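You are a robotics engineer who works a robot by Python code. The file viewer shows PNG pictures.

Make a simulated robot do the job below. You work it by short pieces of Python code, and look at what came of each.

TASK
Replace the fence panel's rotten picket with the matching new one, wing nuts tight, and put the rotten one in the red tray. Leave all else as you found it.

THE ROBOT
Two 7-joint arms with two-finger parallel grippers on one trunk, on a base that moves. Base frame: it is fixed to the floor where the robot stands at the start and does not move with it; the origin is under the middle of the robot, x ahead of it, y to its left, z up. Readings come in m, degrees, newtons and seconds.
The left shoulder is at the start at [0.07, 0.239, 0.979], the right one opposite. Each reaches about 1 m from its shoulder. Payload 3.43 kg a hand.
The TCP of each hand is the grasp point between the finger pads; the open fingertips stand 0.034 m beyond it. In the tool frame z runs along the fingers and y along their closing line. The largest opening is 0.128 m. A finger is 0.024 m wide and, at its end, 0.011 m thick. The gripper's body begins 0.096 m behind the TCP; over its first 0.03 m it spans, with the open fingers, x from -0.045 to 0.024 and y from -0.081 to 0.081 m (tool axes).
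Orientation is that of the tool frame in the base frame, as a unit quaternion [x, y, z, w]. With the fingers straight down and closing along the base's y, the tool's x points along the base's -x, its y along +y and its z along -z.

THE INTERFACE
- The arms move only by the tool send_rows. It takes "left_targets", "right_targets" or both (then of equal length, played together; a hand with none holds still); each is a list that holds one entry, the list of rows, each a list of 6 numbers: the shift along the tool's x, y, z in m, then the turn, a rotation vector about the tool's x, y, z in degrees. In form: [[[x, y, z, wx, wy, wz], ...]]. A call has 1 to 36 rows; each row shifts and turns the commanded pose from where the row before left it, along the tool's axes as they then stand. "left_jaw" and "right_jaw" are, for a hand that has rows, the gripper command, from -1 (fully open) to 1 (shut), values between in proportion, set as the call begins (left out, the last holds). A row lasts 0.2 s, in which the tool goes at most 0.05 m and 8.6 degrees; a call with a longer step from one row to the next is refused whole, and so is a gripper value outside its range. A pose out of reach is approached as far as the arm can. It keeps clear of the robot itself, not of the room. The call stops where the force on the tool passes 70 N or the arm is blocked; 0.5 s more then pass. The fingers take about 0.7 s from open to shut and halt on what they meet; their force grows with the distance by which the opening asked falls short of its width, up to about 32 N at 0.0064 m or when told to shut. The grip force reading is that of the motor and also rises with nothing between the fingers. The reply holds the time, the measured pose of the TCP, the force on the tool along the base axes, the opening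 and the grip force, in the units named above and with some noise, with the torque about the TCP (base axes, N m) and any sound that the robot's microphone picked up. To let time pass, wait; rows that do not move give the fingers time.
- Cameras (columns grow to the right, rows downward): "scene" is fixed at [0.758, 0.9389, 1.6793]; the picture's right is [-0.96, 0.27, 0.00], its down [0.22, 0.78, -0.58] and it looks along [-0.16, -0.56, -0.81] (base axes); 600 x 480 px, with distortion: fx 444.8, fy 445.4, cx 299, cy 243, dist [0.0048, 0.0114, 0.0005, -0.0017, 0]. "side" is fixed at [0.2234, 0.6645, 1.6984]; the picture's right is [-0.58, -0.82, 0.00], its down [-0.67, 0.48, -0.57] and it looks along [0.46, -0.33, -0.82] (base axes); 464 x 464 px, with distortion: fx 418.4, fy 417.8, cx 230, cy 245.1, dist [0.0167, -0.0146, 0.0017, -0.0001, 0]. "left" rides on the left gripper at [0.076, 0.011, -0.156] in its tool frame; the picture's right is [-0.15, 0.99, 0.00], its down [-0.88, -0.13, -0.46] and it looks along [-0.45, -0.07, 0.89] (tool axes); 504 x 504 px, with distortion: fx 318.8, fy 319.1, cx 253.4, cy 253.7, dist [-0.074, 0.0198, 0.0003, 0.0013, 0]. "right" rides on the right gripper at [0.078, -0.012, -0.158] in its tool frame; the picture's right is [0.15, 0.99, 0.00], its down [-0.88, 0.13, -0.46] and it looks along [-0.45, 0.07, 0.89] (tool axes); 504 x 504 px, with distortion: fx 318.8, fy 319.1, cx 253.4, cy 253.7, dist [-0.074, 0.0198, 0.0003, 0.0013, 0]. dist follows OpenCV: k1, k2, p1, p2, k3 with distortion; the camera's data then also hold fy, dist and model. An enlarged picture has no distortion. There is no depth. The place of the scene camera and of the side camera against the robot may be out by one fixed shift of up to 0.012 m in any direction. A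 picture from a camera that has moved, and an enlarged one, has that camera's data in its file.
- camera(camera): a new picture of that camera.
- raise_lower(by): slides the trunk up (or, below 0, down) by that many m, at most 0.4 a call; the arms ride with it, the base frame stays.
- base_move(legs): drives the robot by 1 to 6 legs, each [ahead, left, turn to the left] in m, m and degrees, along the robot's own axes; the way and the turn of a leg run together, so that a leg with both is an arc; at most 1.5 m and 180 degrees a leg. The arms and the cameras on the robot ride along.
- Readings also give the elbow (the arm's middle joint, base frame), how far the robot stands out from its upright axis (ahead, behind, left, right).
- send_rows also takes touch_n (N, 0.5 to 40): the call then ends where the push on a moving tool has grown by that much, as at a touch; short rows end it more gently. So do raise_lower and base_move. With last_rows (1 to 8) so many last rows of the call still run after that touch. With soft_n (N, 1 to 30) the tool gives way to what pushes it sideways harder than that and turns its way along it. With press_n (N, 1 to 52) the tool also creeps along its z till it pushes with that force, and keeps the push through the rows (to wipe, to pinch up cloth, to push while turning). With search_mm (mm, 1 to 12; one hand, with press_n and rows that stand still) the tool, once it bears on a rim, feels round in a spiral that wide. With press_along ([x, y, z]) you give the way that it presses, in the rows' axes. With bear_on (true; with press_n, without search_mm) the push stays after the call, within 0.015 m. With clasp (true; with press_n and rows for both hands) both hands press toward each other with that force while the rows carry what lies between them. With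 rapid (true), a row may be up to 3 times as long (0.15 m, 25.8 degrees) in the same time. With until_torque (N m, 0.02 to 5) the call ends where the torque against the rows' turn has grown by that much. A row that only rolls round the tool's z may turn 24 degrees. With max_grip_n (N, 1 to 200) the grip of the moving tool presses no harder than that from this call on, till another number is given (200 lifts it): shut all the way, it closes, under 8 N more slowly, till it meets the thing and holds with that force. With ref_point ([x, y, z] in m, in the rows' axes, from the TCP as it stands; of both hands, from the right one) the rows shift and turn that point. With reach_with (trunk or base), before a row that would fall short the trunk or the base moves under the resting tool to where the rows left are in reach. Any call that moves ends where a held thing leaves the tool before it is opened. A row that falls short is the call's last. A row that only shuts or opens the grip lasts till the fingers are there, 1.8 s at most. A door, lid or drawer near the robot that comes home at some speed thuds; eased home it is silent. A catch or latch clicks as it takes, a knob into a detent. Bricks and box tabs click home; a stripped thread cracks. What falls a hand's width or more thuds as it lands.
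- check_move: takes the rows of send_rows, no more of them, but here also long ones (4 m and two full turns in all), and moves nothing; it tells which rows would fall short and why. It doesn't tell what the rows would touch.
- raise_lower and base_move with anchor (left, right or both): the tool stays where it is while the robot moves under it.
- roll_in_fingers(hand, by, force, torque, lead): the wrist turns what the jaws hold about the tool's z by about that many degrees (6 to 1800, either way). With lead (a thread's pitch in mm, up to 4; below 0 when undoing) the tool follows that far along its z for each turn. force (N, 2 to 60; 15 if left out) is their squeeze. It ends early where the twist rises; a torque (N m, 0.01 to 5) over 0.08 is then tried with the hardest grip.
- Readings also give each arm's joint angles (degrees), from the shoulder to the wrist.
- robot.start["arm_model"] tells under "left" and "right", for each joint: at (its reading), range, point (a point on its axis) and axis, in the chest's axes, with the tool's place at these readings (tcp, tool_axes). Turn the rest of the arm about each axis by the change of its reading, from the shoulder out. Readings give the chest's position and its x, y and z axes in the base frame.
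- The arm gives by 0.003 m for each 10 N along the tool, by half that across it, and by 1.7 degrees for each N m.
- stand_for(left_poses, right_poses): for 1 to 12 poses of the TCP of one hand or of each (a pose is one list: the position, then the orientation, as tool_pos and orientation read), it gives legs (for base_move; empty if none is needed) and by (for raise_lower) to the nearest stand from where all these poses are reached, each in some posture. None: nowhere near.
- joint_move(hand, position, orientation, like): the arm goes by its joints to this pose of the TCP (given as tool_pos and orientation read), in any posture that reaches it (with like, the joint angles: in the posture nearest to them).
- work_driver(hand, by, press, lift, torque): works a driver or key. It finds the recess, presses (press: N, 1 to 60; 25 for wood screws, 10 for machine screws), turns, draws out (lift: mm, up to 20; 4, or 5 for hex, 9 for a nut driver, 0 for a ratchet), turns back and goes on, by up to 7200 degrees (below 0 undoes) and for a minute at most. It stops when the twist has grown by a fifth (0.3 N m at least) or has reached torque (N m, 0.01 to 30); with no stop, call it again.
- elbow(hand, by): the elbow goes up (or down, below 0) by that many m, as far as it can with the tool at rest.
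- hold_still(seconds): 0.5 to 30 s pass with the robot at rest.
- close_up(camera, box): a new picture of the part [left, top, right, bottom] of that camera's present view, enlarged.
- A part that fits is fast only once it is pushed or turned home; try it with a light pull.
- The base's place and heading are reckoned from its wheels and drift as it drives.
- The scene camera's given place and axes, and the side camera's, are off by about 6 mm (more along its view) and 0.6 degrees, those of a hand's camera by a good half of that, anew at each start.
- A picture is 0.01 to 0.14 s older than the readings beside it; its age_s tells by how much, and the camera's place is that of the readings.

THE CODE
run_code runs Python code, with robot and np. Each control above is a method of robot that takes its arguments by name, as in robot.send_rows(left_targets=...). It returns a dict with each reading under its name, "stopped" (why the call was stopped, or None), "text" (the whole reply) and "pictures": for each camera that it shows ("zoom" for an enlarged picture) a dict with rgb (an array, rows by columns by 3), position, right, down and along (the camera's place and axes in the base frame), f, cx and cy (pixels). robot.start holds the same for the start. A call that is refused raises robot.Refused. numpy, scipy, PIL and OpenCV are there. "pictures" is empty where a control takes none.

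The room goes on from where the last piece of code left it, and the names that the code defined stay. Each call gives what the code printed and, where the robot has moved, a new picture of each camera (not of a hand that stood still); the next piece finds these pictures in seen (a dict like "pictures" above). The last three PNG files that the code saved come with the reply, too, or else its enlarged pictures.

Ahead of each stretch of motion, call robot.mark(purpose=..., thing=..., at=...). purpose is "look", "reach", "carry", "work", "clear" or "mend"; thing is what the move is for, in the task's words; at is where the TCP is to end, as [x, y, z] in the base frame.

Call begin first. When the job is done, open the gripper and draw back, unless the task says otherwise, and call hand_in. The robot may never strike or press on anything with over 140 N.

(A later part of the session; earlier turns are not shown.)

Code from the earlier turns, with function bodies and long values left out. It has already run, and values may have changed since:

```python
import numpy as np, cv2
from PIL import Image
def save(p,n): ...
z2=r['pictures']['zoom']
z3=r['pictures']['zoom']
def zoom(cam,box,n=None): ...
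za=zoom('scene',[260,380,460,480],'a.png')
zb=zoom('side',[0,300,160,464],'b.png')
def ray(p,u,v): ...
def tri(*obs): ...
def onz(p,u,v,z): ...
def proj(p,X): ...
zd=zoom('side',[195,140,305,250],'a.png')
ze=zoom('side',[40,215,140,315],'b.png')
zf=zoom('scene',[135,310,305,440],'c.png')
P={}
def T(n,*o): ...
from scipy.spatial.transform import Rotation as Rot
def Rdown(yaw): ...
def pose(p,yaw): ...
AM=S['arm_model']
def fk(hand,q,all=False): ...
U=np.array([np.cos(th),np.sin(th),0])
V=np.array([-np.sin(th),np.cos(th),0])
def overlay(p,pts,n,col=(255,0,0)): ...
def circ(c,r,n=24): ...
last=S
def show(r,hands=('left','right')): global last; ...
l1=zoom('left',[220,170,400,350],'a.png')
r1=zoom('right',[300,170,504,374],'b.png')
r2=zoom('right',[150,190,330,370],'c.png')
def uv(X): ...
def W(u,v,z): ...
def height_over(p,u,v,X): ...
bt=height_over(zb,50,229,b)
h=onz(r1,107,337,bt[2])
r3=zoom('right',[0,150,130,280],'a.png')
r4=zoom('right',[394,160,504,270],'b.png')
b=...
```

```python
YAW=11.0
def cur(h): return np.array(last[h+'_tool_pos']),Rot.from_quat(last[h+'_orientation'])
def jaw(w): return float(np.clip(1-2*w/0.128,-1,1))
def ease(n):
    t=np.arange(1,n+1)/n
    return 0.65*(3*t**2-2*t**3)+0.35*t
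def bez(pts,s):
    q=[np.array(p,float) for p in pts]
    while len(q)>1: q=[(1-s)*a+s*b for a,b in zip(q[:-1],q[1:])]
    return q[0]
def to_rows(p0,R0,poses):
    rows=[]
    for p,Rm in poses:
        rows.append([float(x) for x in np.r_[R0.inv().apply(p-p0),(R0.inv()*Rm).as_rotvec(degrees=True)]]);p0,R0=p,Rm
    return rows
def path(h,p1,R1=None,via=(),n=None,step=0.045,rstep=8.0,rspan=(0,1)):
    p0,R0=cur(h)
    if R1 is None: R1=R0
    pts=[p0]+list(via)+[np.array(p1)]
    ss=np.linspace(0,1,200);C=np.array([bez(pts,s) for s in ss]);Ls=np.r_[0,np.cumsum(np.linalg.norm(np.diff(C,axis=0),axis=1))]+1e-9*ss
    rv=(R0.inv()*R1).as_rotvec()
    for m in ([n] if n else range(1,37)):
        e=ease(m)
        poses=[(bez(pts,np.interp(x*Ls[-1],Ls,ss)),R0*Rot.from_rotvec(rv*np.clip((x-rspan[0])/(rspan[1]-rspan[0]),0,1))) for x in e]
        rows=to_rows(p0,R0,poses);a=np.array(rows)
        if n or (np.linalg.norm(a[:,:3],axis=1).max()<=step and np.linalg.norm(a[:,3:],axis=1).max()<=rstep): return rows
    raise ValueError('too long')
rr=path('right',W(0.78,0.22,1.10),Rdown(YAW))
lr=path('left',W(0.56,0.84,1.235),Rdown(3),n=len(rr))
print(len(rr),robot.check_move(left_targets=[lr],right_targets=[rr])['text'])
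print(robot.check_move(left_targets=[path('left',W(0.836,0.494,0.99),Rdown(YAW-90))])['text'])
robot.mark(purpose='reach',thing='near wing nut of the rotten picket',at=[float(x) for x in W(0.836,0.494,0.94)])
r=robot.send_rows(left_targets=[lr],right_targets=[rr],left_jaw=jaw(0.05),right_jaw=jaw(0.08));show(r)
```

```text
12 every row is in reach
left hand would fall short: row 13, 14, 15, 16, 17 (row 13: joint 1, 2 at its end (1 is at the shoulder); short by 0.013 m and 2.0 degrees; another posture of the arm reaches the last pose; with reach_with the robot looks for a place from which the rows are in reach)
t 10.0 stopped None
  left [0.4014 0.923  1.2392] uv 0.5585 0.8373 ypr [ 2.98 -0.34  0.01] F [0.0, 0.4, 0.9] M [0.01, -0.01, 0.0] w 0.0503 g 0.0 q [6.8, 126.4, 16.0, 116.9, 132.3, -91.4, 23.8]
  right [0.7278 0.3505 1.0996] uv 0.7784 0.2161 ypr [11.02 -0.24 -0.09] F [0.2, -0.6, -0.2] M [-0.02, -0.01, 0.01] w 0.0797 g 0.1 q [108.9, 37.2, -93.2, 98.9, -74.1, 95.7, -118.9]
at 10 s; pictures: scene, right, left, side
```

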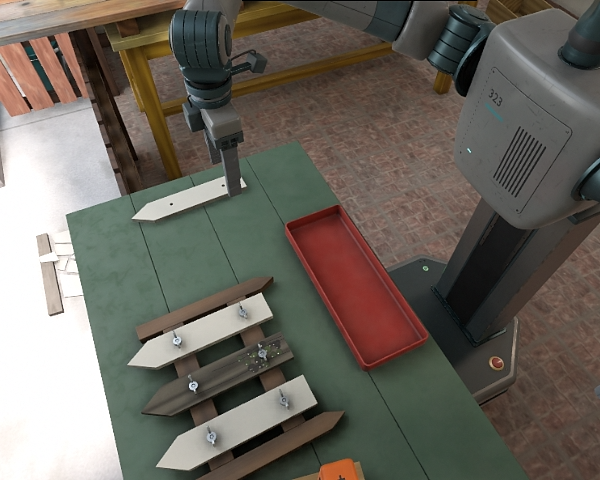

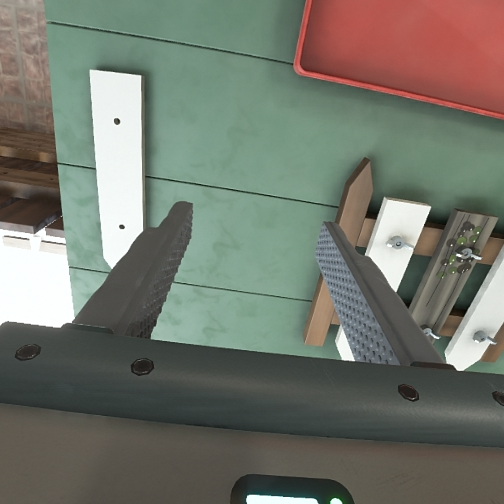

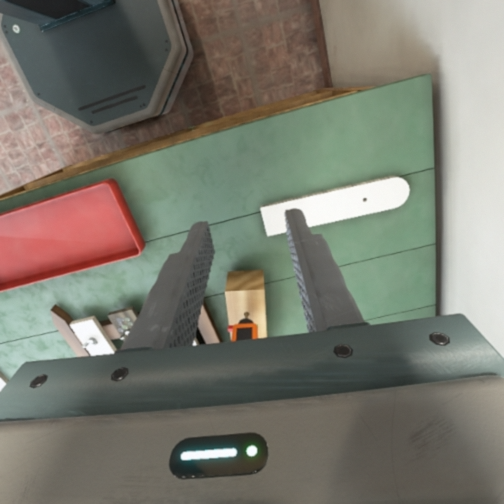

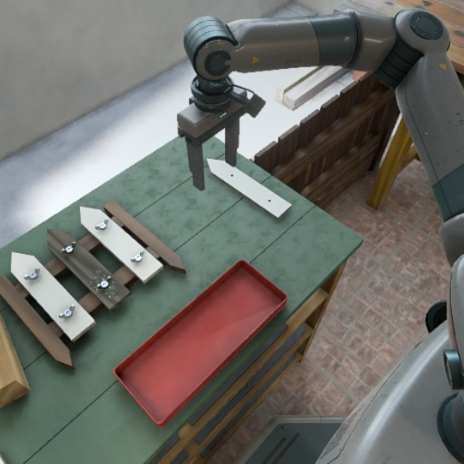

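```python
A2=dict(seen)
print(last['stands out'],last['left_elbow'],uv(np.array(last['left_elbow'])),uv(np.array(last['chest position'])))
l3=zoom('left',[290,0,450,160],'a.png')
l4=zoom('left',[200,260,290,350],'b.png')
l5=zoom('left',[40,60,240,260],'c.png')
rA=zoom('right',[60,55,280,275]);rB=zoom('right',[340,190,504,354])
from scipy.optimize import least_squares
def chest(): return np.array(last['chest position']),np.array(last['chest axes']).T
def ik(h,p,Rt,q0,ch=None,wq=0.002):
    cp,cR=ch or chest();pc=cR.T@(p-cp);Rc=cR.T@Rt.as_matrix();rg=np.array(AM[h]['range'])
    def f(q):
        a,b=fk(h,q);return np.r_[(a-pc)*1000,Rot.from_matrix(b@Rc.T).as_rotvec(degrees=True)*5,wq*(q-q0)]
    s=least_squares(f,np.clip(q0,rg[:,0]+1,rg[:,1]-1),bounds=(rg[:,0],rg[:,1]));return s.x,np.linalg.norm(s.fun[:6])
for q0 in ([100,25,-80,70,90,-90,0],[100,25,80,70,-90,-90,0],[100,25,80,70,90,90,0],[100,25,-80,70,-90,90,0],[100,25,90,70,90,-90,0]):
    q,e=ik('left',W(0.836,0.494,0.99),Rdown(YAW-90),np.array(q0,float));cp,cR=chest()
    print(np.round(q),round(e,2),uv(cp+cR@fk('left',q,True)[2][3]))
```

```text
[0.653, 0.299, 0.668, 0.544] [0.0751, 1.0197, 1.4434] [0.2545 0.9903 1.4434] [0.1839 0.4111 1.1795]
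[ 92.  23. -86.  86.  92. -95. -25.] 0.0 [0.6604 0.7817 1.1985]
[126. -23. 147. 114. -82. -58. 172.] 207.37 [0.5916 0.4955 1.3951]
[117. -23. 147.  62.  47.  78.  73.] 94.33 [0.623  0.4954 1.3348]
[ 95.  23. -90.  86. -86.  92. 155.] 0.0 [0.6593 0.7822 1.2131]
[117. -23. 147.  62.  47.  78.  73.] 94.33 [0.623  0.4954 1.3348]
at 10 s; pictures: a.png, b.png, c.png
```

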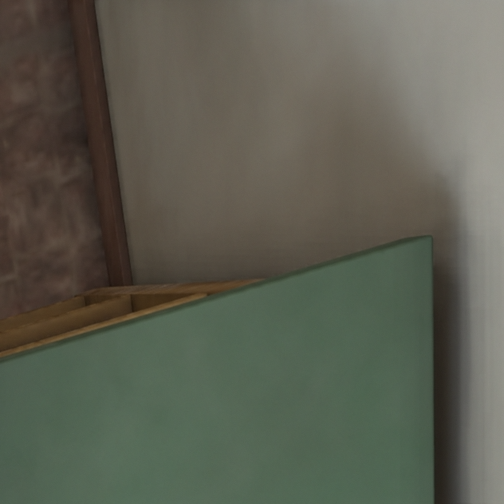

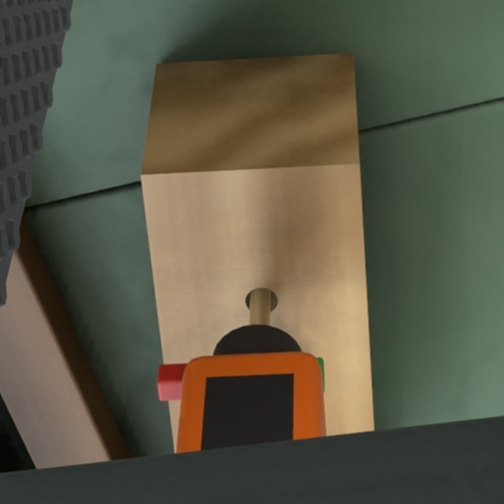

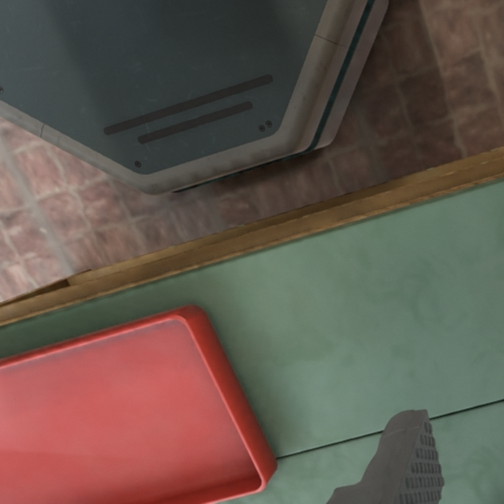

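```python
print('skirt',uv(onz(l3,72,2,0)),uv(onz(l3,109,285,0)))
print('table end',uv(onz(l3,433,238,0.868)),uv(onz(l3,433,500,0.868)))
print('bench foot',uv(onz(l5,90,270,0)),uv(onz(l5,500,147,0)),uv(onz(l3,90,290,0)))
print('base front',uv(onz(l5,330,147,0.05)),uv(onz(l5,150,195,0.25)))
hh=onz(l4,261,300,0.938);print('driver hole',uv(hh),'block',uv(onz(l4,141,175,0.938)),uv(onz(l4,358,165,0.938)),uv(onz(l4,157,64,0.868)))
# swing simulation from a stand 0.02 ahead, 0.06 right, +2 deg
cp,cR=chest()
cp2=cp+0.018*U-0.06*V;cR2=Rot.from_euler('z',2,degrees=True).as_matrix()@cR
qa=np.array(last['left_joint angles'])
for tgt,yw in [(W(0.836,0.494,0.99),YAW-90),(W(0.80,0.51,1.10),YAW-90),(W(0.75,0.55,1.18),YAW-80)]:
    qb,e=ik('left',tgt,Rdown(yw),np.array([100,25,-75,80,95,-95,-25.]),(cp2,cR2))
    print(np.round(qb),e)
    for s in np.linspace(0,1,11):
        p,Rm,pts=fk('left',qa+(qb-qa)*s,True)
        print('  ',round(s,1),uv(cp2+cR2@p),'elbow',uv(cp2+cR2@pts[3]),'tilt',round(np.degrees(np.arccos(-Rm[2,2]))))
```

```text
skirt [0.2368 1.1426 0.    ] [0.5426 1.1356 0.    ]
table end [0.5277 1.119  0.868 ] [0.658  1.1177 0.868 ]
bench foot [0.5385 0.0117 0.    ] [0.5425 0.7816 0.    ] [0.5417 1.1101 0.    ]
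base front [0.4666 0.5191 0.05  ] [0.4585 0.3001 0.25  ]
driver hole [0.8225 0.7505 0.938 ] block [0.7664 0.7283 0.938 ] [0.7808 0.7935 0.938 ] [0.7681 0.7279 0.868 ]
[ 91.  28. -84.  92.  91. -96. -27.] 1.6082308283409288e-05
   0.0 [0.5593 0.7887 1.2403] elbow [0.2518 0.9295 1.4439] tilt 1
   0.1 [0.5613 0.8386 1.2082] elbow [0.2306 0.9712 1.3769] tilt 8
   0.2 [0.5726 0.8679 1.1614] elbow [0.2308 1.0006 1.3045] tilt 15
   0.3 [0.5963 0.8729 1.1081] elbow [0.2529 1.0167 1.2342] tilt 21
   0.4 [0.6313 0.8533 1.0571] elbow [0.2947 1.0189 1.1728] tilt 26
   0.5 [0.6734 0.8117 1.0153] elbow [0.3521 1.0072 1.1265] tilt 29
   0.6 [0.7168 0.7533 0.9867] elbow [0.4193 0.9821 1.0993] tilt 29
   0.7 [0.7561 0.6853 0.9718] elbow [0.4893 0.9447 1.0934] tilt 26
   0.8 [0.7886 0.6153 0.9687] elbow [0.5552 0.8963 1.1083] tilt 20
   0.9 [0.8144 0.5499 0.9752] elbow [0.6106 0.8388 1.1416] tilt 12
code16:16: RuntimeWarning: invalid value encountered in arccos
  print('  ',round(s,1),uv(cp2+cR2@p),'elbow',uv(cp2+cR2@pts[3]),'tilt',round(np.degrees(np.arccos(-Rm[2,2]))))
Traceback (most recent call last):
  File "code16", line 16, in <module>
    print('  ',round(s,1),uv(cp2+cR2@p),'elbow',uv(cp2+cR2@pts[3]),'tilt',round(np.degrees(np.arccos(-Rm[2,2]))))
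                                                                          ~~~~~^^^^^^^^^^^^^^^^^^^^^^^^^^^^^^^^^
ValueError: cannot convert float NaN to integer
at 10 s; pictures: none, as the robot has not moved
```

```python
for tgt,yw in [(W(0.72,0.53,1.20),YAW-70),(W(0.68,0.58,1.24),YAW-60)]:
    qb,e=ik('left',tgt,Rdown(yw),np.array([115,25,-85,90,90,-105,0.]),(cp2,cR2))
    print(np.round(qb),e)
    for s in np.linspace(0,1,11):
        p,Rm,pts=fk('left',qa+(qb-qa)*s,True)
        print('  ',round(s,1),uv(cp2+cR2@p),'elbow',uv(cp2+cR2@pts[3]),'tilt',np.round(np.degrees(np.arccos(min(1,-Rm[2,2])))))
for h,t,y in [('left',W(0.965,0.496,0.935),YAW-90),('left',W(0.965,0.496,0.99),YAW+90),('left',W(0.735,0.56,0.90),YAW+90),('right',W(0.90,0.495,0.92),YAW),('right',W(0.90,0.495,1.0),YAW),('right',W(0.607,0.41,0.905),YAW+90),('right',W(0.607,0.41,0.905),YAW-90),('right',W(0.82,0.055,0.905),YAW)]:
    q0=np.array([100,25,-80,70,90,-95,0.]) if h=='left' else np.array(last['right_joint angles'])
    q,e=ik(h,t,Rdown(y),q0,(cp2,cR2));print(h,uv(t),y,np.round(q),round(e,2))
```

```text
[ 112.   35.  -80.  104.  114. -107.    3.] 2.4176947631414243e-05
   0.0 [0.5593 0.7887 1.2403] elbow [0.2518 0.9295 1.4439] tilt 1.0
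   0.1 [0.5477 0.8268 1.2207] elbow [0.2218 0.9682 1.381 ] tilt 8.0
   0.2 [0.5484 0.8452 1.1909] elbow [0.2164 0.9966 1.3128] tilt 17.0
   0.3 [0.5634 0.8432 1.1593] elbow [0.2361 1.014  1.2481] tilt 24.0
   0.4 [0.59   0.8221 1.134 ] elbow [0.2778 1.0196 1.1955] tilt 29.0
   0.5 [0.623  0.7847 1.1202] elbow [0.3359 1.0134 1.1617] tilt 32.0
   0.6 [0.6561 0.7357 1.1194] elbow [0.4028 0.9954 1.1512] tilt 32.0
   0.7 [0.6838 0.6804 1.1302] elbow [0.4697 0.9664 1.1653] tilt 28.0
   0.8 [0.7034 0.6244 1.1492] elbow [0.5281 0.9271 1.2023] tilt 22.0
   0.9 [0.7148 0.573  1.1731] elbow [0.5709 0.8789 1.2578] tilt 12.0
   1.0 [0.72 0.53 1.2 ] elbow [0.5929 0.8232 1.3252] tilt 0.0
[ 119.   42.  -80.  107.  120. -110.   11.] 3.521604145588134e-05
   0.0 [0.5593 0.7887 1.2403] elbow [0.2518 0.9295 1.4439] tilt 1.0
   0.1 [0.5432 0.8244 1.2252] elbow [0.2183 0.9657 1.3849] tilt 8.0
   0.2 [0.5391 0.8418 1.2004] elbow [0.209  0.9932 1.3204] tilt 16.0
   0.3 [0.5488 0.8409 1.1742] elbow [0.2242 1.0112 1.2591] tilt 23.0
   0.4 [0.57   0.8232 1.1539] elbow [0.2613 1.0192 1.2093] tilt 28.0
   0.5 [0.5977 0.7917 1.1443] elbow [0.3145 1.0169 1.1779] tilt 31.0
   0.6 [0.6261 0.7504 1.1469] elbow [0.3764 1.0045 1.1692] tilt 31.0
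   0.7 [0.6502 0.704  1.1605] elbow [0.4385 0.9822 1.1847] tilt 28.0
   0.8 [0.6674 0.6575 1.1823] elbow [0.4924 0.9507 1.2227] tilt 21.0
   0.9 [0.6769 0.615  1.2093] elbow [0.5308 0.9108 1.279 ] tilt 12.0
   1.0 [0.68 0.58 1.24] elbow [0.5485 0.8637 1.3472] tilt 0.0
left [0.965 0.496 0.935] -79.0 [ 88.  15. -87.  55.  87. -91. -51.] 0.0
left [0.965 0.496 0.99 ] 101.0 [ 91.  14. -84.  55.  87. -96. 129.] 0.0
left [0.735 0.56  0.9  ] 101.0 [ 78.  42. -82. 114.  82. -94. 160.] 0.0
right [0.9   0.495 0.92 ] 11.0 [  92.  -10.  -99.   45.  -82.   84. -124.] 0.0
right [0.9   0.495 1.   ] 11.0 [  98.  -10.  -97.   44.  -79.   90. -125.] 0.0
right [0.607 0.41  0.905] 101.0 [  92.    9.  -99.  120.  -92.   82. -158.] 0.0
right [0.607 0.41  0.905] -79.0 [ 89.   9. -96. 120. -94.  86.  22.] 0.0
right [0.82  0.055 0.905] 11.0 [  94.   50. -102.  100.  -89.   81. -129.] 0.0
at 10 s; pictures: none, as the robot has not moved
```

```python
r=robot.base_move(legs=[[0.017,-0.06,2.0]]);show(r)
print(r['robot x, y, heading'],uv(np.array(r['chest position'])),r['stands out'])
if r['stopped'] is None and uv(np.array(r['chest position']))[1]<0.365:
    qb,e=ik('left',W(0.72,0.53,1.20),Rdown(YAW-70),np.array([112,33,-82,100,105,-105,0.]))
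    print(qb)
    r=robot.joint_move(hand='left',position=[float(x) for x in W(0.72,0.53,1.20)],orientation=[float(x) for x in Rdown(YAW-70).as_quat()],like=[float(x) for x in qb]);show(r);print(r['text'])
```

```text
t 11.8 stopped None
  left [0.4111 0.8768 1.2373] uv 0.5599 0.7901 ypr [ 5.04 -0.34  0.02] F [0.5, 1.2, 1.1] M [-0.04, -0.01, -0.03] w 0.0503 g 0.1 q [6.7, 126.4, 16.1, 116.8, 132.3, -91.4, 23.8]
  right [0.7591 0.3176 1.1007] uv 0.8033 0.1782 ypr [13.1  -0.24 -0.09] F [1.4, 0.7, 0.2] M [-0.02, -0.01, 0.0] w 0.0797 g 0.0 q [108.9, 37.2, -93.2, 98.9, -74.1, 95.7, -118.9]
[0.1339, 0.3799, 12.1] [0.2001 0.3513 1.1781] [0.652, 0.299, 0.669, 0.543]
[ 112.585    35.3086  -80.3009  103.3729  114.1635 -106.9293    2.3397]
Traceback (most recent call last):
  File "code18", line 7, in <module>
    r=robot.joint_move(hand='left',position=[float(x) for x in W(0.72,0.53,1.20)],orientation=[float(x) for x in Rdown(YAW-70).as_quat()],like=[float(x) for x in qb]);show(r);print(r['text'])
Refused: it found no way there; nothing moved
at 12 s; pictures: scene, right, left, side
```

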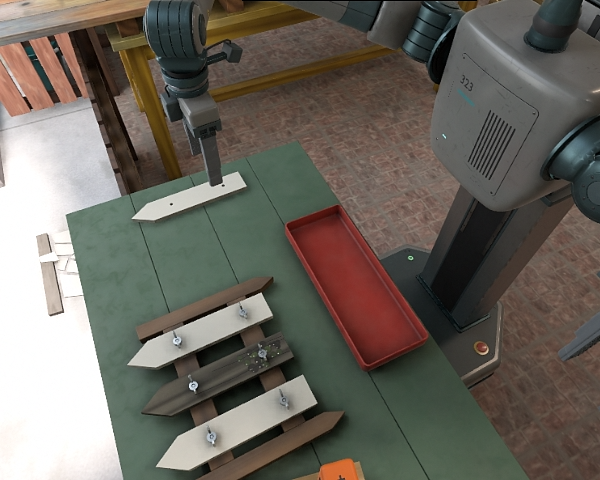

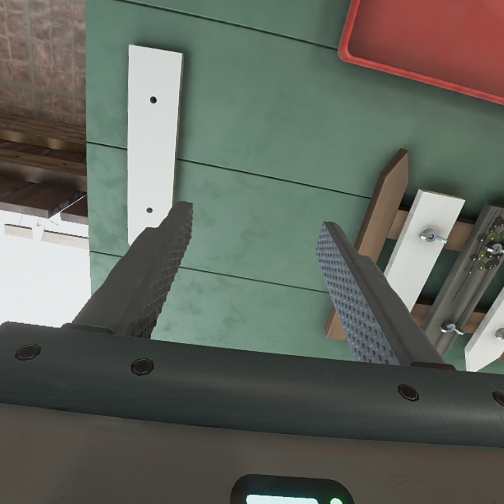

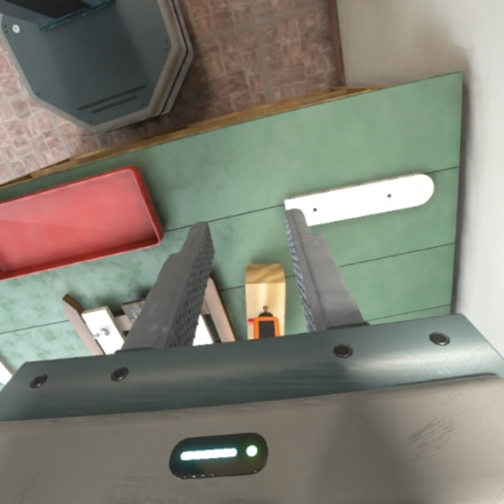

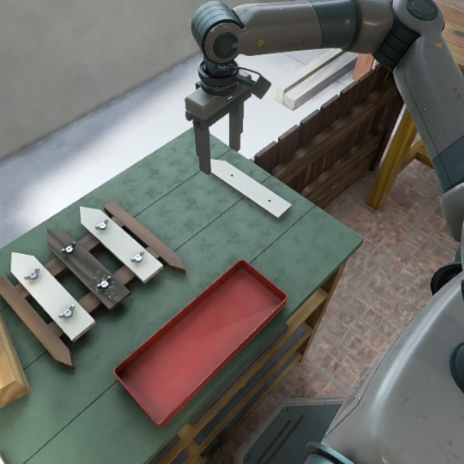

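```python
A3=dict(seen)
cp,cR=chest();qa=np.array(last['left_joint angles'])
def evalpath(qb):
    C=[];dm=9;ev=0
    for s in np.linspace(0,1,25):
        p,Rm,pts=fk('left',qa+(qb-qa)*s,True);X=uv(cp+cR@p);C.append(X)
        ev=max(ev,uv(cp+cR@pts[3])[1])
        for k in (0.034,0,-0.05,-0.1):
            Y=uv(cp+cR@(p+Rm[:,2]*k))
            dm=min(dm,np.linalg.norm([Y[0]-0.823,Y[1]-0.75,max(0,Y[2]-1.12)]))
    C=np.array(C);a,b=C[0],C[-1];d=(b-a)/np.linalg.norm(b-a)
    t=np.clip((C-a)@d,0,np.linalg.norm(b-a))
    return min(a[2],b[2])-C[:,2].min(),np.linalg.norm(C-a-t[:,None]*d,axis=1).max(),dm,ev
res=[]
for u in (0.66,0.70,0.74):
  for v in (0.50,0.56):
    for z in (1.06,1.10,1.14):
        qb,e=ik('left',W(u,v,z),Rdown(YAW-75),np.array([95,33,-85,100,95,-100,-10.]))
        print(u,v,z,np.round(qb),round(e,1),np.round(evalpath(qb),3))
```

```text
0.66 0.5 1.06 [100.  37. -81. 124. 104. -97.  13.] 0.0 [0.014 0.133 0.185 1.02 ]
0.66 0.5 1.1 [104.  36. -80. 121. 109. -99.  12.] 0.0 [0.026 0.127 0.187 1.02 ]
0.66 0.5 1.14 [ 108.   35.  -78.  118.  113. -102.   11.] 0.0 [0.043 0.12  0.192 1.02 ]
0.66 0.56 1.06 [ 99.  45. -81. 125. 105. -99.   6.] 0.0 [0.014 0.129 0.191 1.02 ]
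0.66 0.56 1.1 [ 103.   44.  -79.  123.  109. -101.    5.] 0.0 [0.026 0.124 0.194 1.02 ]
0.66 0.56 1.14 [ 107.   43.  -78.  120.  113. -104.    5.] 0.0 [0.042 0.117 0.196 1.02 ]
0.7 0.5 1.06 [ 99.  35. -82. 117. 102. -99.   7.] 0.0 [0.019 0.143 0.158 1.02 ]
0.7 0.5 1.1 [ 102.   35.  -80.  114.  106. -101.    6.] 0.0 [0.033 0.137 0.159 1.02 ]
0.7 0.5 1.14 [ 106.   34.  -79.  111.  110. -103.    5.] 0.0 [0.05  0.131 0.164 1.02 ]
0.7 0.56 1.06 [  98.   43.  -81.  118.  102. -100.    0.] 0.0 [0.019 0.138 0.16  1.02 ]
0.7 0.56 1.1 [ 102.   42.  -80.  116.  106. -102.    0.] 0.0 [0.032 0.133 0.163 1.02 ]
0.7 0.56 1.14 [ 106.   41.  -78.  113.  110. -105.   -1.] 0.0 [0.049 0.128 0.166 1.02 ]
0.74 0.5 1.06 [ 98.  34. -82. 109. 100. -99.   1.] 0.0 [0.025 0.153 0.129 1.02 ]
0.74 0.5 1.1 [ 101.   33.  -80.  107.  104. -102.    0.] 0.0 [0.04  0.148 0.129 1.02 ]
0.74 0.5 1.14 [ 105.   32.  -79.  104.  107. -105.   -0.] 0.0 [0.058 0.144 0.134 1.02 ]
0.74 0.56 1.06 [  98.   41.  -82.  111.  100. -100.   -5.] 0.0 [0.024 0.148 0.129 1.02 ]
0.74 0.56 1.1 [ 101.   40.  -80.  108.  104. -103.   -5.] 0.0 [0.039 0.144 0.132 1.02 ]
0.74 0.56 1.14 [ 104.   39.  -79.  106.  107. -106.   -6.] 0.0 [0.056 0.14  0.134 1.02 ]
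at 12 s; pictures: none, as the robot has not moved
```

```python
tg=W(0.70,0.51,1.07)
qb,e=ik('left',tg,Rdown(YAW-75),np.array([97,33,-83,100,98,-100,-10.]))
r=robot.joint_move(hand='left',position=[float(x) for x in tg],orientation=[float(x) for x in Rdown(YAW-75).as_quat()],like=[float(x) for x in qb]);show(r)
print(uv(np.array(r['left_elbow'])))
if r['stopped'] is None:
    lr=path('left',W(0.836,0.494,0.985),Rdown(YAW-90),via=[W(0.82,0.495,1.05)])
    c=robot.check_move(left_targets=[lr])['text'];print(c)
    if 'every row' in c:
        r=robot.send_rows(left_targets=[lr]);show(r);print(uv(np.array(r['left_elbow'])),r['chest position'])
```

```text
t 17.3 stopped None
  left [0.5988 0.6252 1.0707] uv 0.7 0.5093 ypr [-64.11   0.23   0.28] F [-0.1, 0.1, 0.6] M [0.01, 0.03, 0.02] w 0.0503 g 0.0 q [98.6, 36.3, -79.5, 117.2, 103.3, -100.8, 6.8]
  right [0.761  0.3164 1.0984] uv 0.805 0.1766 ypr [12.97 -0.23  0.03] F [0.2, 0.4, 0.1] M [0.0, -0.01, 0.02] w 0.0797 g 0.0 q [109.0, 37.3, -93.1, 99.2, -74.1, 95.7, -118.8]
[0.6123 0.8268 1.24  ]
every row is in reach
t 18.8 stopped None
  left [0.7367 0.6352 0.9862] uv 0.8375 0.4947 ypr [-78.72  -0.1   -0.23] F [-0.7, -0.6, 0.0] M [0.03, -0.01, -0.01] w 0.0503 g 0.0 q [90.5, 28.1, -83.7, 92.1, 90.5, -96.2, -26.7]
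  right [0.7611 0.3163 1.0984] uv 0.8051 0.1765 ypr [12.97 -0.23  0.03] F [0.2, -0.1, -0.4] M [-0.01, -0.02, -0.03] w 0.0797 g 0.1 q [109.0, 37.3, -93.1, 99.3, -74.1, 95.7, -118.7]
[0.6483 0.7755 1.1888] [0.1378, 0.379, 1.179]
at 19 s; pictures: scene, left, side
```

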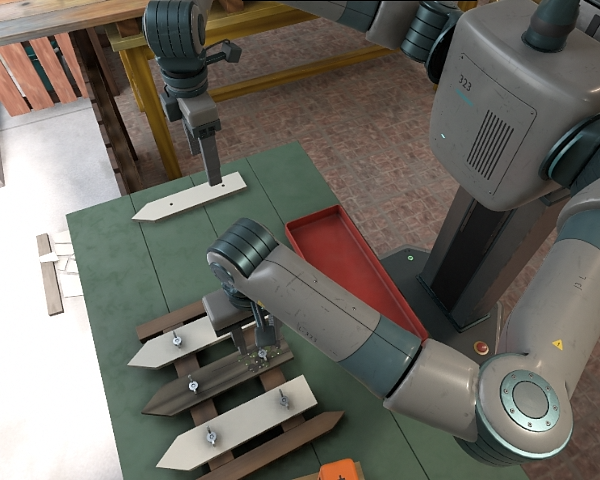

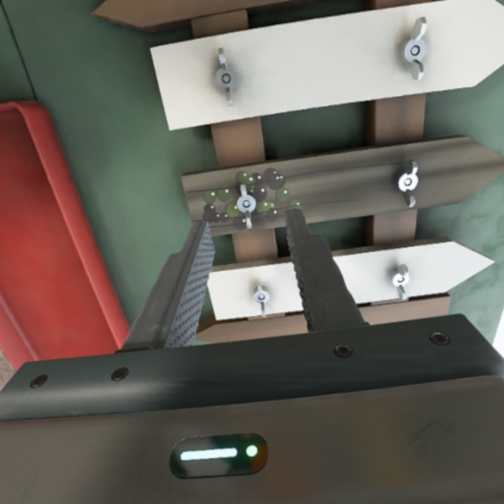

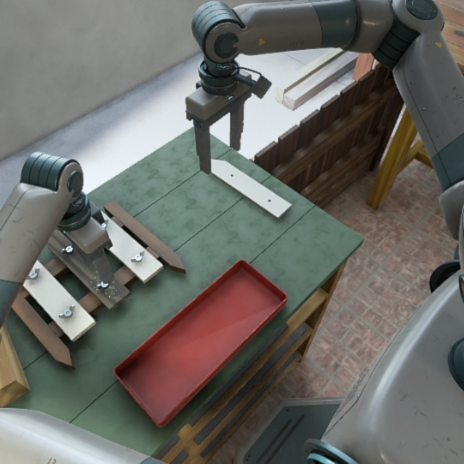

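```python
H1=dict(seen);H1pose=cur('left')
h1a=zoom('left',[185,150,315,280],'a.png')
h1b=zoom('left',[150,10,470,330],'b.png')
h1c=zoom('side',[60,220,150,310],'c.png')
def tp(h,x):
    p,Rm=cur(h);return p+Rm.apply(x)
w=last['left_grip_width']
for sx in (-1,1):
    for sy in (-1,1): print(sx,sy,proj(h1a,tp('left',[0.012*sx,sy*w/2,0.034])),proj(h1c,tp('left',[0.012*sx,sy*w/2,0.034])))
print(h1a['f'],h1a['position'])
```

```text
-1 -1 [131.0384 368.6047] [253.4242 308.5726]
-1 1 [422.6106 329.3881] [177.1798 234.5403]
1 -1 [102.2581 237.3343] [204.2988 347.4354]
1 1 [409.3901 193.7145] [128.2975 271.6897]
1222.4 [0.7327 0.7108 1.1419]
at 19 s; pictures: a.png, b.png, c.png
```

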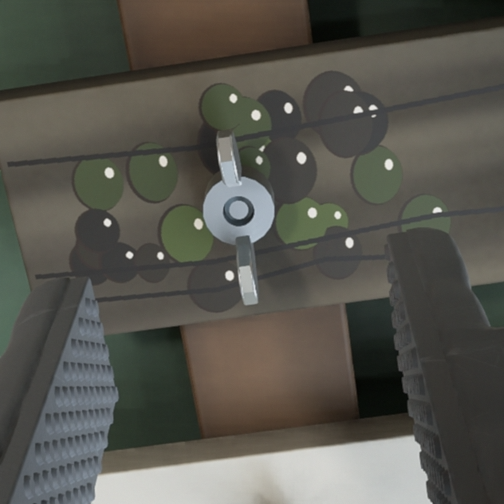

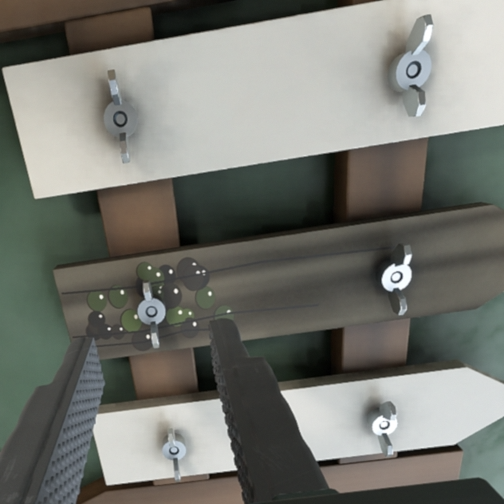

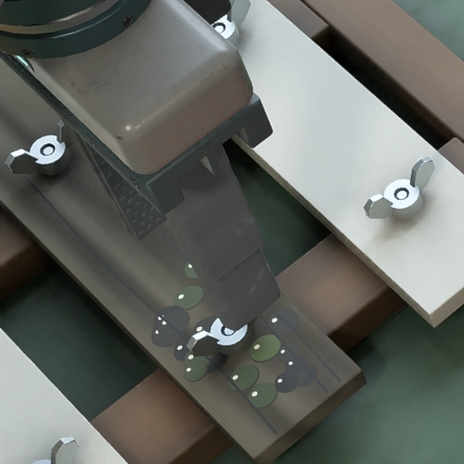

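```python
f1=zoom('left',[190,210,240,260],'a.png')
f2=zoom('left',[265,200,315,250],'b.png')
for z in (0.90,0.905,0.91,0.915):
    q={k:onz(h1b,*x,z) for k,x in dict(n2=(151.5,312),n1=(396.5,277),L2=(120,119),L1=(413,70),R2=(174,450),R1=(384.5,425)).items()}
    print(z,[round(np.linalg.norm(q[a]-q[b]),4) for a,b in (('n1','n2'),('L1','L2'),('R1','R2'),('L1','R1'),('L2','R2'))],uv(q['n2']),uv(q['n1']))
print([round(np.linalg.norm(P[a]-P[b]),4) for a,b in (('L_n1','R_n1'),('L_n2','R_n2'))])
```

```text
0.9 [np.float64(0.1272), np.float64(0.1271), np.float64(0.1271), np.float64(0.18), np.float64(0.1797)] [0.8316 0.4904 0.9   ] [0.9587 0.4928 0.9   ]
0.905 [np.float64(0.1245), np.float64(0.1245), np.float64(0.1245), np.float64(0.1763), np.float64(0.176)] [0.8319 0.492  0.905 ] [0.9564 0.4944 0.905 ]
0.91 [np.float64(0.1219), np.float64(0.1218), np.float64(0.1219), np.float64(0.1725), np.float64(0.1723)] [0.8322 0.4937 0.91  ] [0.9541 0.496  0.91  ]
0.915 [np.float64(0.1193), np.float64(0.1192), np.float64(0.1192), np.float64(0.1688), np.float64(0.1686)] [0.8325 0.4953 0.915 ] [0.9518 0.4976 0.915 ]
[np.float64(0.1836), np.float64(0.1846)]
at 19 s; pictures: a.png, b.png
```

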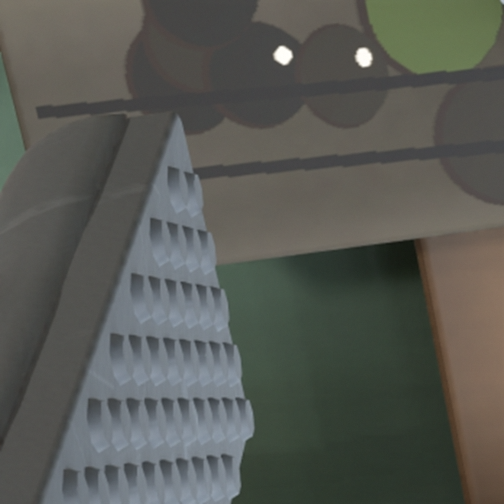

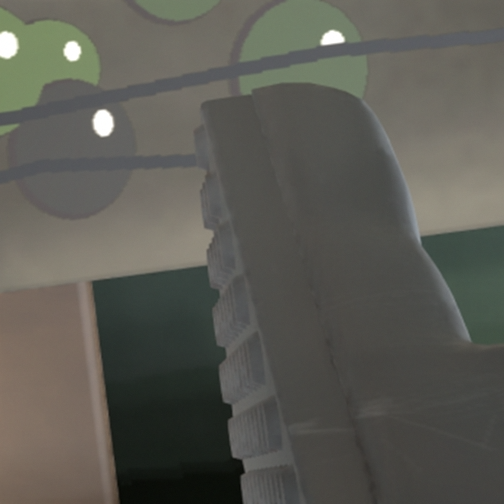

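```python
rC=zoom('right',[364,200,504,340]);rD=zoom('right',[70,40,270,240])
def cat(ps,n):
    hmax=max(p['rgb'].shape[0] for p in ps)
    Image.fromarray(np.hstack([np.pad(np.asarray(p['rgb']).astype(np.uint8),((0,hmax-p['rgb'].shape[0]),(0,0),(0,0))) for p in ps])).save(n)
cat([rA,rB],'a.png');cat([rD,rC],'b.png')
g1=zoom('side',[185,120,255,190]);g2=zoom('scene',[180,140,255,200])
cat([g1,g2],'c.png')
w=last['right_grip_width']
for sy in (-1,1): print(sy,proj(g1,tp('right',[0,sy*w/2,0.034])),proj(g2,tp('right',[0,sy*w/2,0.034])),proj(g1,tp('right',[0,sy*(w/2+0.011),0.034])),proj(g2,tp('right',[0,sy*(w/2+0.011),0.034])))
```

```text
-1 [293.9372 237.4998] [168.1054 178.0236] [316.2643 219.8457] [151.6368 150.226 ]
1 [125.0149 371.0676] [294.0945 390.6835] [100.6643 390.3218] [312.4615 421.6855]
at 19 s; pictures: a.png, b.png, c.png
```

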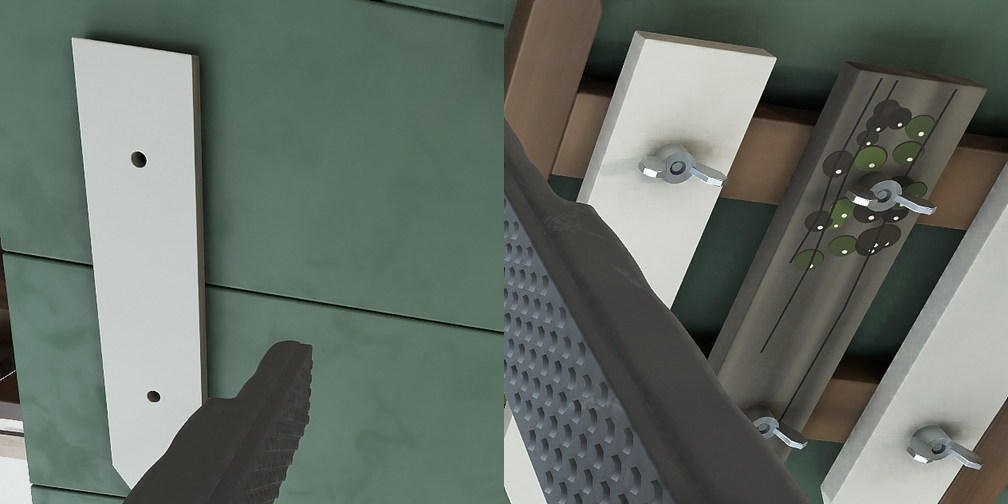

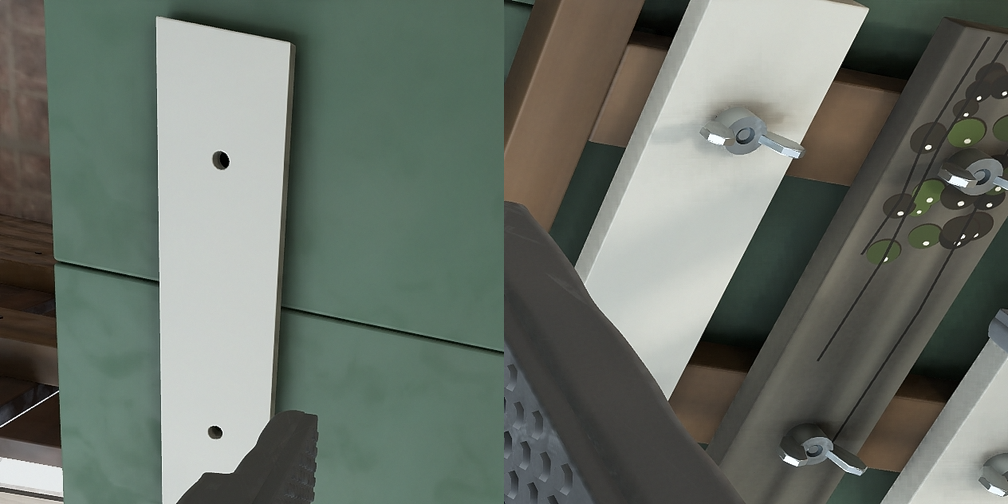

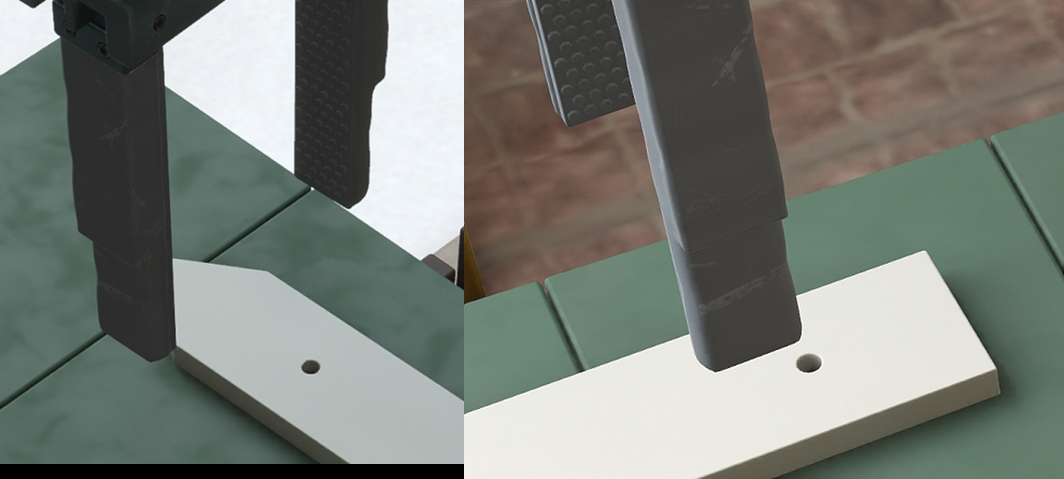

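```python
obs=[]  # (cam, stand, pic, name, u, v, sigma)
def O(cam,st,p,sig=0.8,**k):
    for n,x in k.items(): obs.append((cam,st,p,n,x[0],x[1],sig))
O('scene',0,zf,n1=(205,276),n2=(448.5,163),R1=(148,117.5),R2=(380,17),L2=(525.5,328),L1=(270,457))
O('scene',0,z3,h1=(231,273),h2=(421,204.5),c1=(474.5,152.5))
O('side',0,ze,n1=(135,158),n2=(298,319),R1=(289,48),R2=(455,197),L2=(129,453))
O('side',0,z2,L1=(77,220))
O('side',0,zd,h1=(155.5,149),h2=(314,255.5),c1=(408,273))
O('right',1,r2,n1=(235,328),n2=(253,185.5),R1=(120,314),R2=(127.5,171),L1=(348,338.5),L2=(375.5,199))
O('right',1,r3,h2=(103.5,142.5),h1=(152,360),c1=(27,42))
O('right',1,r4,o1=(179,228),o2=(434,273))
O('left',1,l1,o1=(118,209.5),o2=(308.5,189))
O('right',1,rA,h2=(138.5,159.5),h1=(153.5,396.5),c1=(72,38))
O('right',1,rB,R2=(678.5-504,167),n2=(886-504,195),n1=(766-504,427.5),L1=(937-504,447))
O('right',0,rD,h2=(221,160.5),h1=(215.5,432.5),c1=(156.5,17))
O('right',0,rC,R2=(744.5-504,134),n2=(984-504,175.5),n1=(815.5-504,449.5))
O('left',0,h1b,n2=(151.5,312),n1=(396.5,277),L2=(120,119),L1=(413,70),R2=(174,450),R1=(384.5,425))
O('left',0,A3['left'],0.5,o1=(315,209.3),o2=(389,195.5))
O('left',1,A2['left'],0.5,o2=(365.5,199.5))
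Rp=cur('right');Lp=cur('left');wr=last['right_grip_width'];wl=last['left_grip_width']
fobs=[('side',g1,Rp,-1,-wr/2,296,176,2),('side',g1,Rp,1,-wr/2,346,208,2),('scene',g2,Rp,-1,-wr/2,103,126,2),
      ('side',g1,Rp,0,wr/2+0.010,126,347,4),('scene',g2,Rp,0,wr/2+0.010,292,356,5),('side',h1c,Lp,-1,wl/2,167,218,2),('side',h1c,Lp,1,wl/2,138,240,2),
      ('left',f1,Lp,1,-wl/2,180,113,6),('left',f1,Lp,-1,-wl/2,252,432,10),('left',f2,Lp,1,wl/2,200,101,6),
      ('right',rD,Rp,1,-wr/2,317,415,2)]
names=sorted({o[3] for o in obs});cams=['scene','side','left','right']
def adj(p,c,st=None):
    M=np.array([p['right'],p['down'],p['along']]).T
    pos=np.array(p['position'])+M@c[:3];M=M@Rot.from_rotvec(c[3:6]).as_matrix()
    if st is not None:
        Z=Rot.from_euler('z',st[2]).as_matrix();b=np.array([0.103,0.435,0]);pos=Z@(pos-b)+b+[st[0],st[1],0];M=Z@M
    q=dict(p);q.update(position=pos,right=M[:,0],down=M[:,1],along=M[:,2]);return q
X0=np.array([tri(*[(o[2],o[4],o[5]) for o in obs if o[3]==n])[0] for n in names])
def unpack(x): return {c:x[6*i:6*i+6] for i,c in enumerate(cams)},x[24:27],x[27],dict(zip(names,x[28:].reshape(-1,3)))
def resid(x):
    C,st,hw,X=unpack(x);out=[]
    for c,s,p,n,u,v,sg in obs: out+=list((proj(adj(p,C[c],st if s else None),X[n])-[u,v])/sg)
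    for c,p,(pp,Rm),sx,y,u,v,sg in fobs: out+=list((proj(adj(p,C[c]),pp+Rm.apply([sx*hw,y,0.034]))-[u,v])/sg)
    for c in cams:
        a,b=(0.012,0.7) if c in('scene','side') else (0.003,0.4)
        out+=list(C[c][:3]/a)+list(C[c][3:]/np.radians(b))
    out+=list(st/[0.003,0.003,0.004])
    zs=[X[k][2] for k in ('n1','n2','L1','L2','R1','R2')];out+=list((np.array(zs)-np.mean(zs))/0.0004)
    zs=[X[k][2] for k in ('h1','h2','c1','o1','o2')];out+=list((np.array(zs)-np.mean(zs))/0.0004)
    return np.array(out)
sol=least_squares(resid,np.r_[np.zeros(27),0.01,X0.ravel()],x_scale=0.001,loss='soft_l1')
CAL,st,hw,XB=unpack(sol.x);cov=np.linalg.inv(sol.jac.T@sol.jac);sdv=np.sqrt(np.diag(cov))
for c in cams: print(c,CAL[c][:3]*1e3,np.degrees(CAL[c][3:]))
print(st,hw,np.sqrt(np.mean(sol.fun**2)))
for i,n in enumerate(names): print(n,uv(XB[n]),sdv[28+3*i:31+3*i]*1e3)
print(np.round(sol.fun[2*len(obs):2*len(obs)+2*len(fobs)],1))
print(np.linalg.norm(XB['n1']-XB['n2']),np.linalg.norm(XB['h1']-XB['h2']),np.linalg.norm(XB['o1']-XB['o2']))
```

```text
scene [5.1221 8.7343 5.6228] [-0.2844 -0.0124 -0.5671]
side [-12.3055   8.3191  10.2513] [-0.2475  0.3064 -0.2296]
left [ 2.9375 -5.6491 -8.9225] [-0.1365  0.0673  0.0041]
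right [-3.3596 -0.9492  6.8521] [0.2198 0.3387 0.0541]
[-0.0002  0.001  -0.0001] 0.01155475669031219 1.2652122668722494
L1 [0.9637 0.591  0.9   ] [0.6009 0.5676 1.1693]
L2 [0.834  0.589  0.9011] [0.4624 0.4847 0.952 ]
R1 [0.9667 0.4077 0.9011] [0.5559 0.5343 0.9936]
R2 [0.8374 0.4052 0.901 ] [0.3907 0.4794 0.8929]
c1 [0.7062 0.0254 0.8704] [0.5828 0.9771 1.3037]
h1 [0.8842 0.0589 0.8704] [0.7695 0.7977 1.296 ]
h2 [0.7549 0.0546 0.8704] [0.6039 0.8696 1.2979]
n1 [0.9651 0.4995 0.9012] [0.4916 0.5035 0.963 ]
n2 [0.8357 0.4973 0.9017] [0.411  0.4591 0.919 ]
o1 [0.6862 0.8747 0.8703] [0.8403 1.208  1.3427]
o2 [0.6899 1.0042 0.8704] [0.9827 1.5242 1.3277]
[-1.5 -0.2  0.4  0.7  0.3  0.6  0.3 -1.  -0.6 -0.5  9.4 -7.1  0.1 -0.2
  0.4 -0.1  0.1 -0.8 -0.9  0.8  3.8  1. ]
0.12942536323972514 0.12942389368192703 0.12954562006965653
at 19 s; pictures: none, as the robot has not moved
```

```python
YAW=10.2+np.degrees(np.arctan2(0.0022,0.1294));print(YAW)
N2=XB['n2'].copy();N1=XB['n1'].copy()
tg=np.r_[N2[:2],0.9285]
robot.mark(purpose='reach',thing='near wing nut of the rotten picket',at=[float(x) for x in tg])
r=robot.send_rows(left_targets=[path('left',tg,Rdown(YAW-90),n=6)],touch_n=5);show(r,['left'])
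def cz(cam,box,n=None): return adj(zoom(cam,box,n),CAL[cam])
k=cz('left',[195,175,310,290])
p,Rm=cur('left')
overlay(k,circ(np.r_[p[:2],N2[2]],0.0075)+[np.r_[p[:2],N2[2]]]+[tp('left',[sx*0.0115,sy*0.025,0.034]) for sx in (-1,1) for sy in (-1,1)],'a.png')
```

```text
11.174022967086954
t 21.5 stopped None
  left [0.7323 0.637  0.9277] uv 0.8335 0.4973 ypr [-78.8   -0.34  -0.13] F [0.6, 0.5, 1.9] M [-0.01, 0.02, 0.0] w 0.0499 g 0.1 q [86.6, 29.0, -86.5, 93.6, 86.8, -91.7, -26.3]
at 22 s; pictures: scene, left, side, a.png
```

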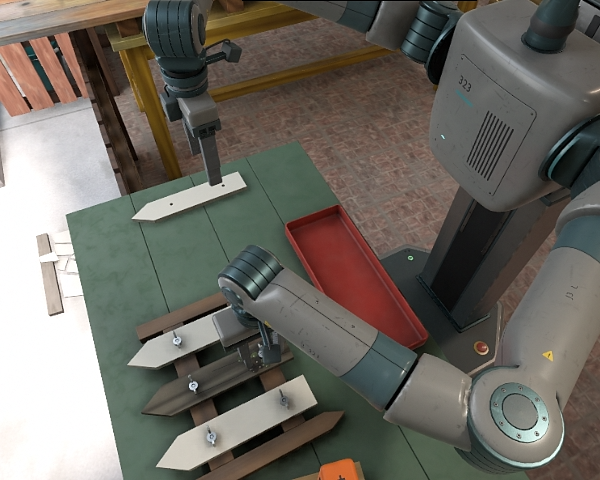

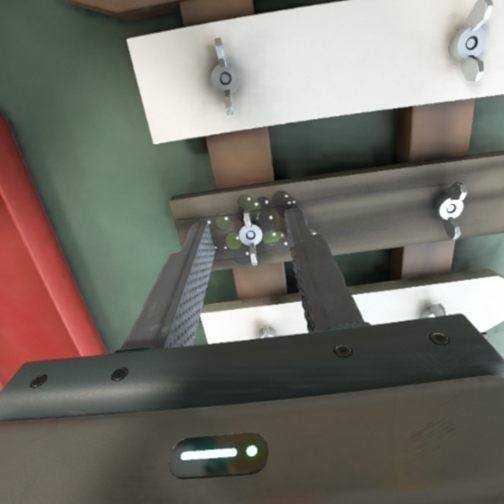

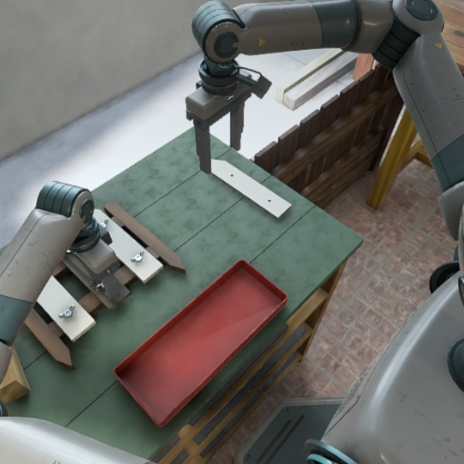

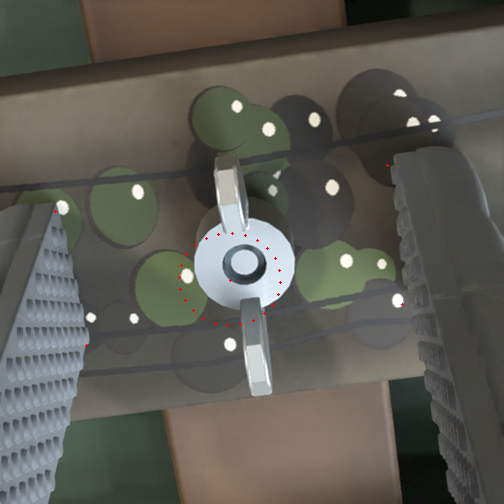

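```python
H2=dict(seen)
h2a=zoom('left',[195,175,310,290]);h2b=zoom('left',[190,0,504,314]);h2c=zoom('scene',[225,325,295,381])
cat([h2b,h2c],'a.png')
h2d=zoom('side',[75,250,145,320]);h2e=zoom('right',[424,190,504,270]);cat([h2d,h2e],'b.png')
for n in ('n1','n2','L1','L2'): print(n,proj(adj(h2b,CAL['left']),XB[n]))
print(proj(adj(h2a,CAL['left']),XB['n2']))
print(h2a['position'],h2b['position'],h2a['along'],h2b['along'],H2['left']['position'],h1b['position'],h1b['along'])
r=robot.camera(camera='left');print(r['text'])
```

```text
n1 [409.0662 343.2807]
n2 [ 96.344  385.6796]
L1 [449.3353  76.9034]
L2 [ 56.2359 141.7412]
[243.9383 277.5254]
[0.7285 0.7134 1.0827] [0.7285 0.7134 1.0827] [ 0.0265 -0.4568 -0.8891] [ 0.0265 -0.4568 -0.8891] [0.7285 0.7134 1.0827] [0.7327 0.7108 1.1419] [ 0.0243 -0.4582 -0.8885]
taken
at 22 s; pictures: a.png, b.png
```

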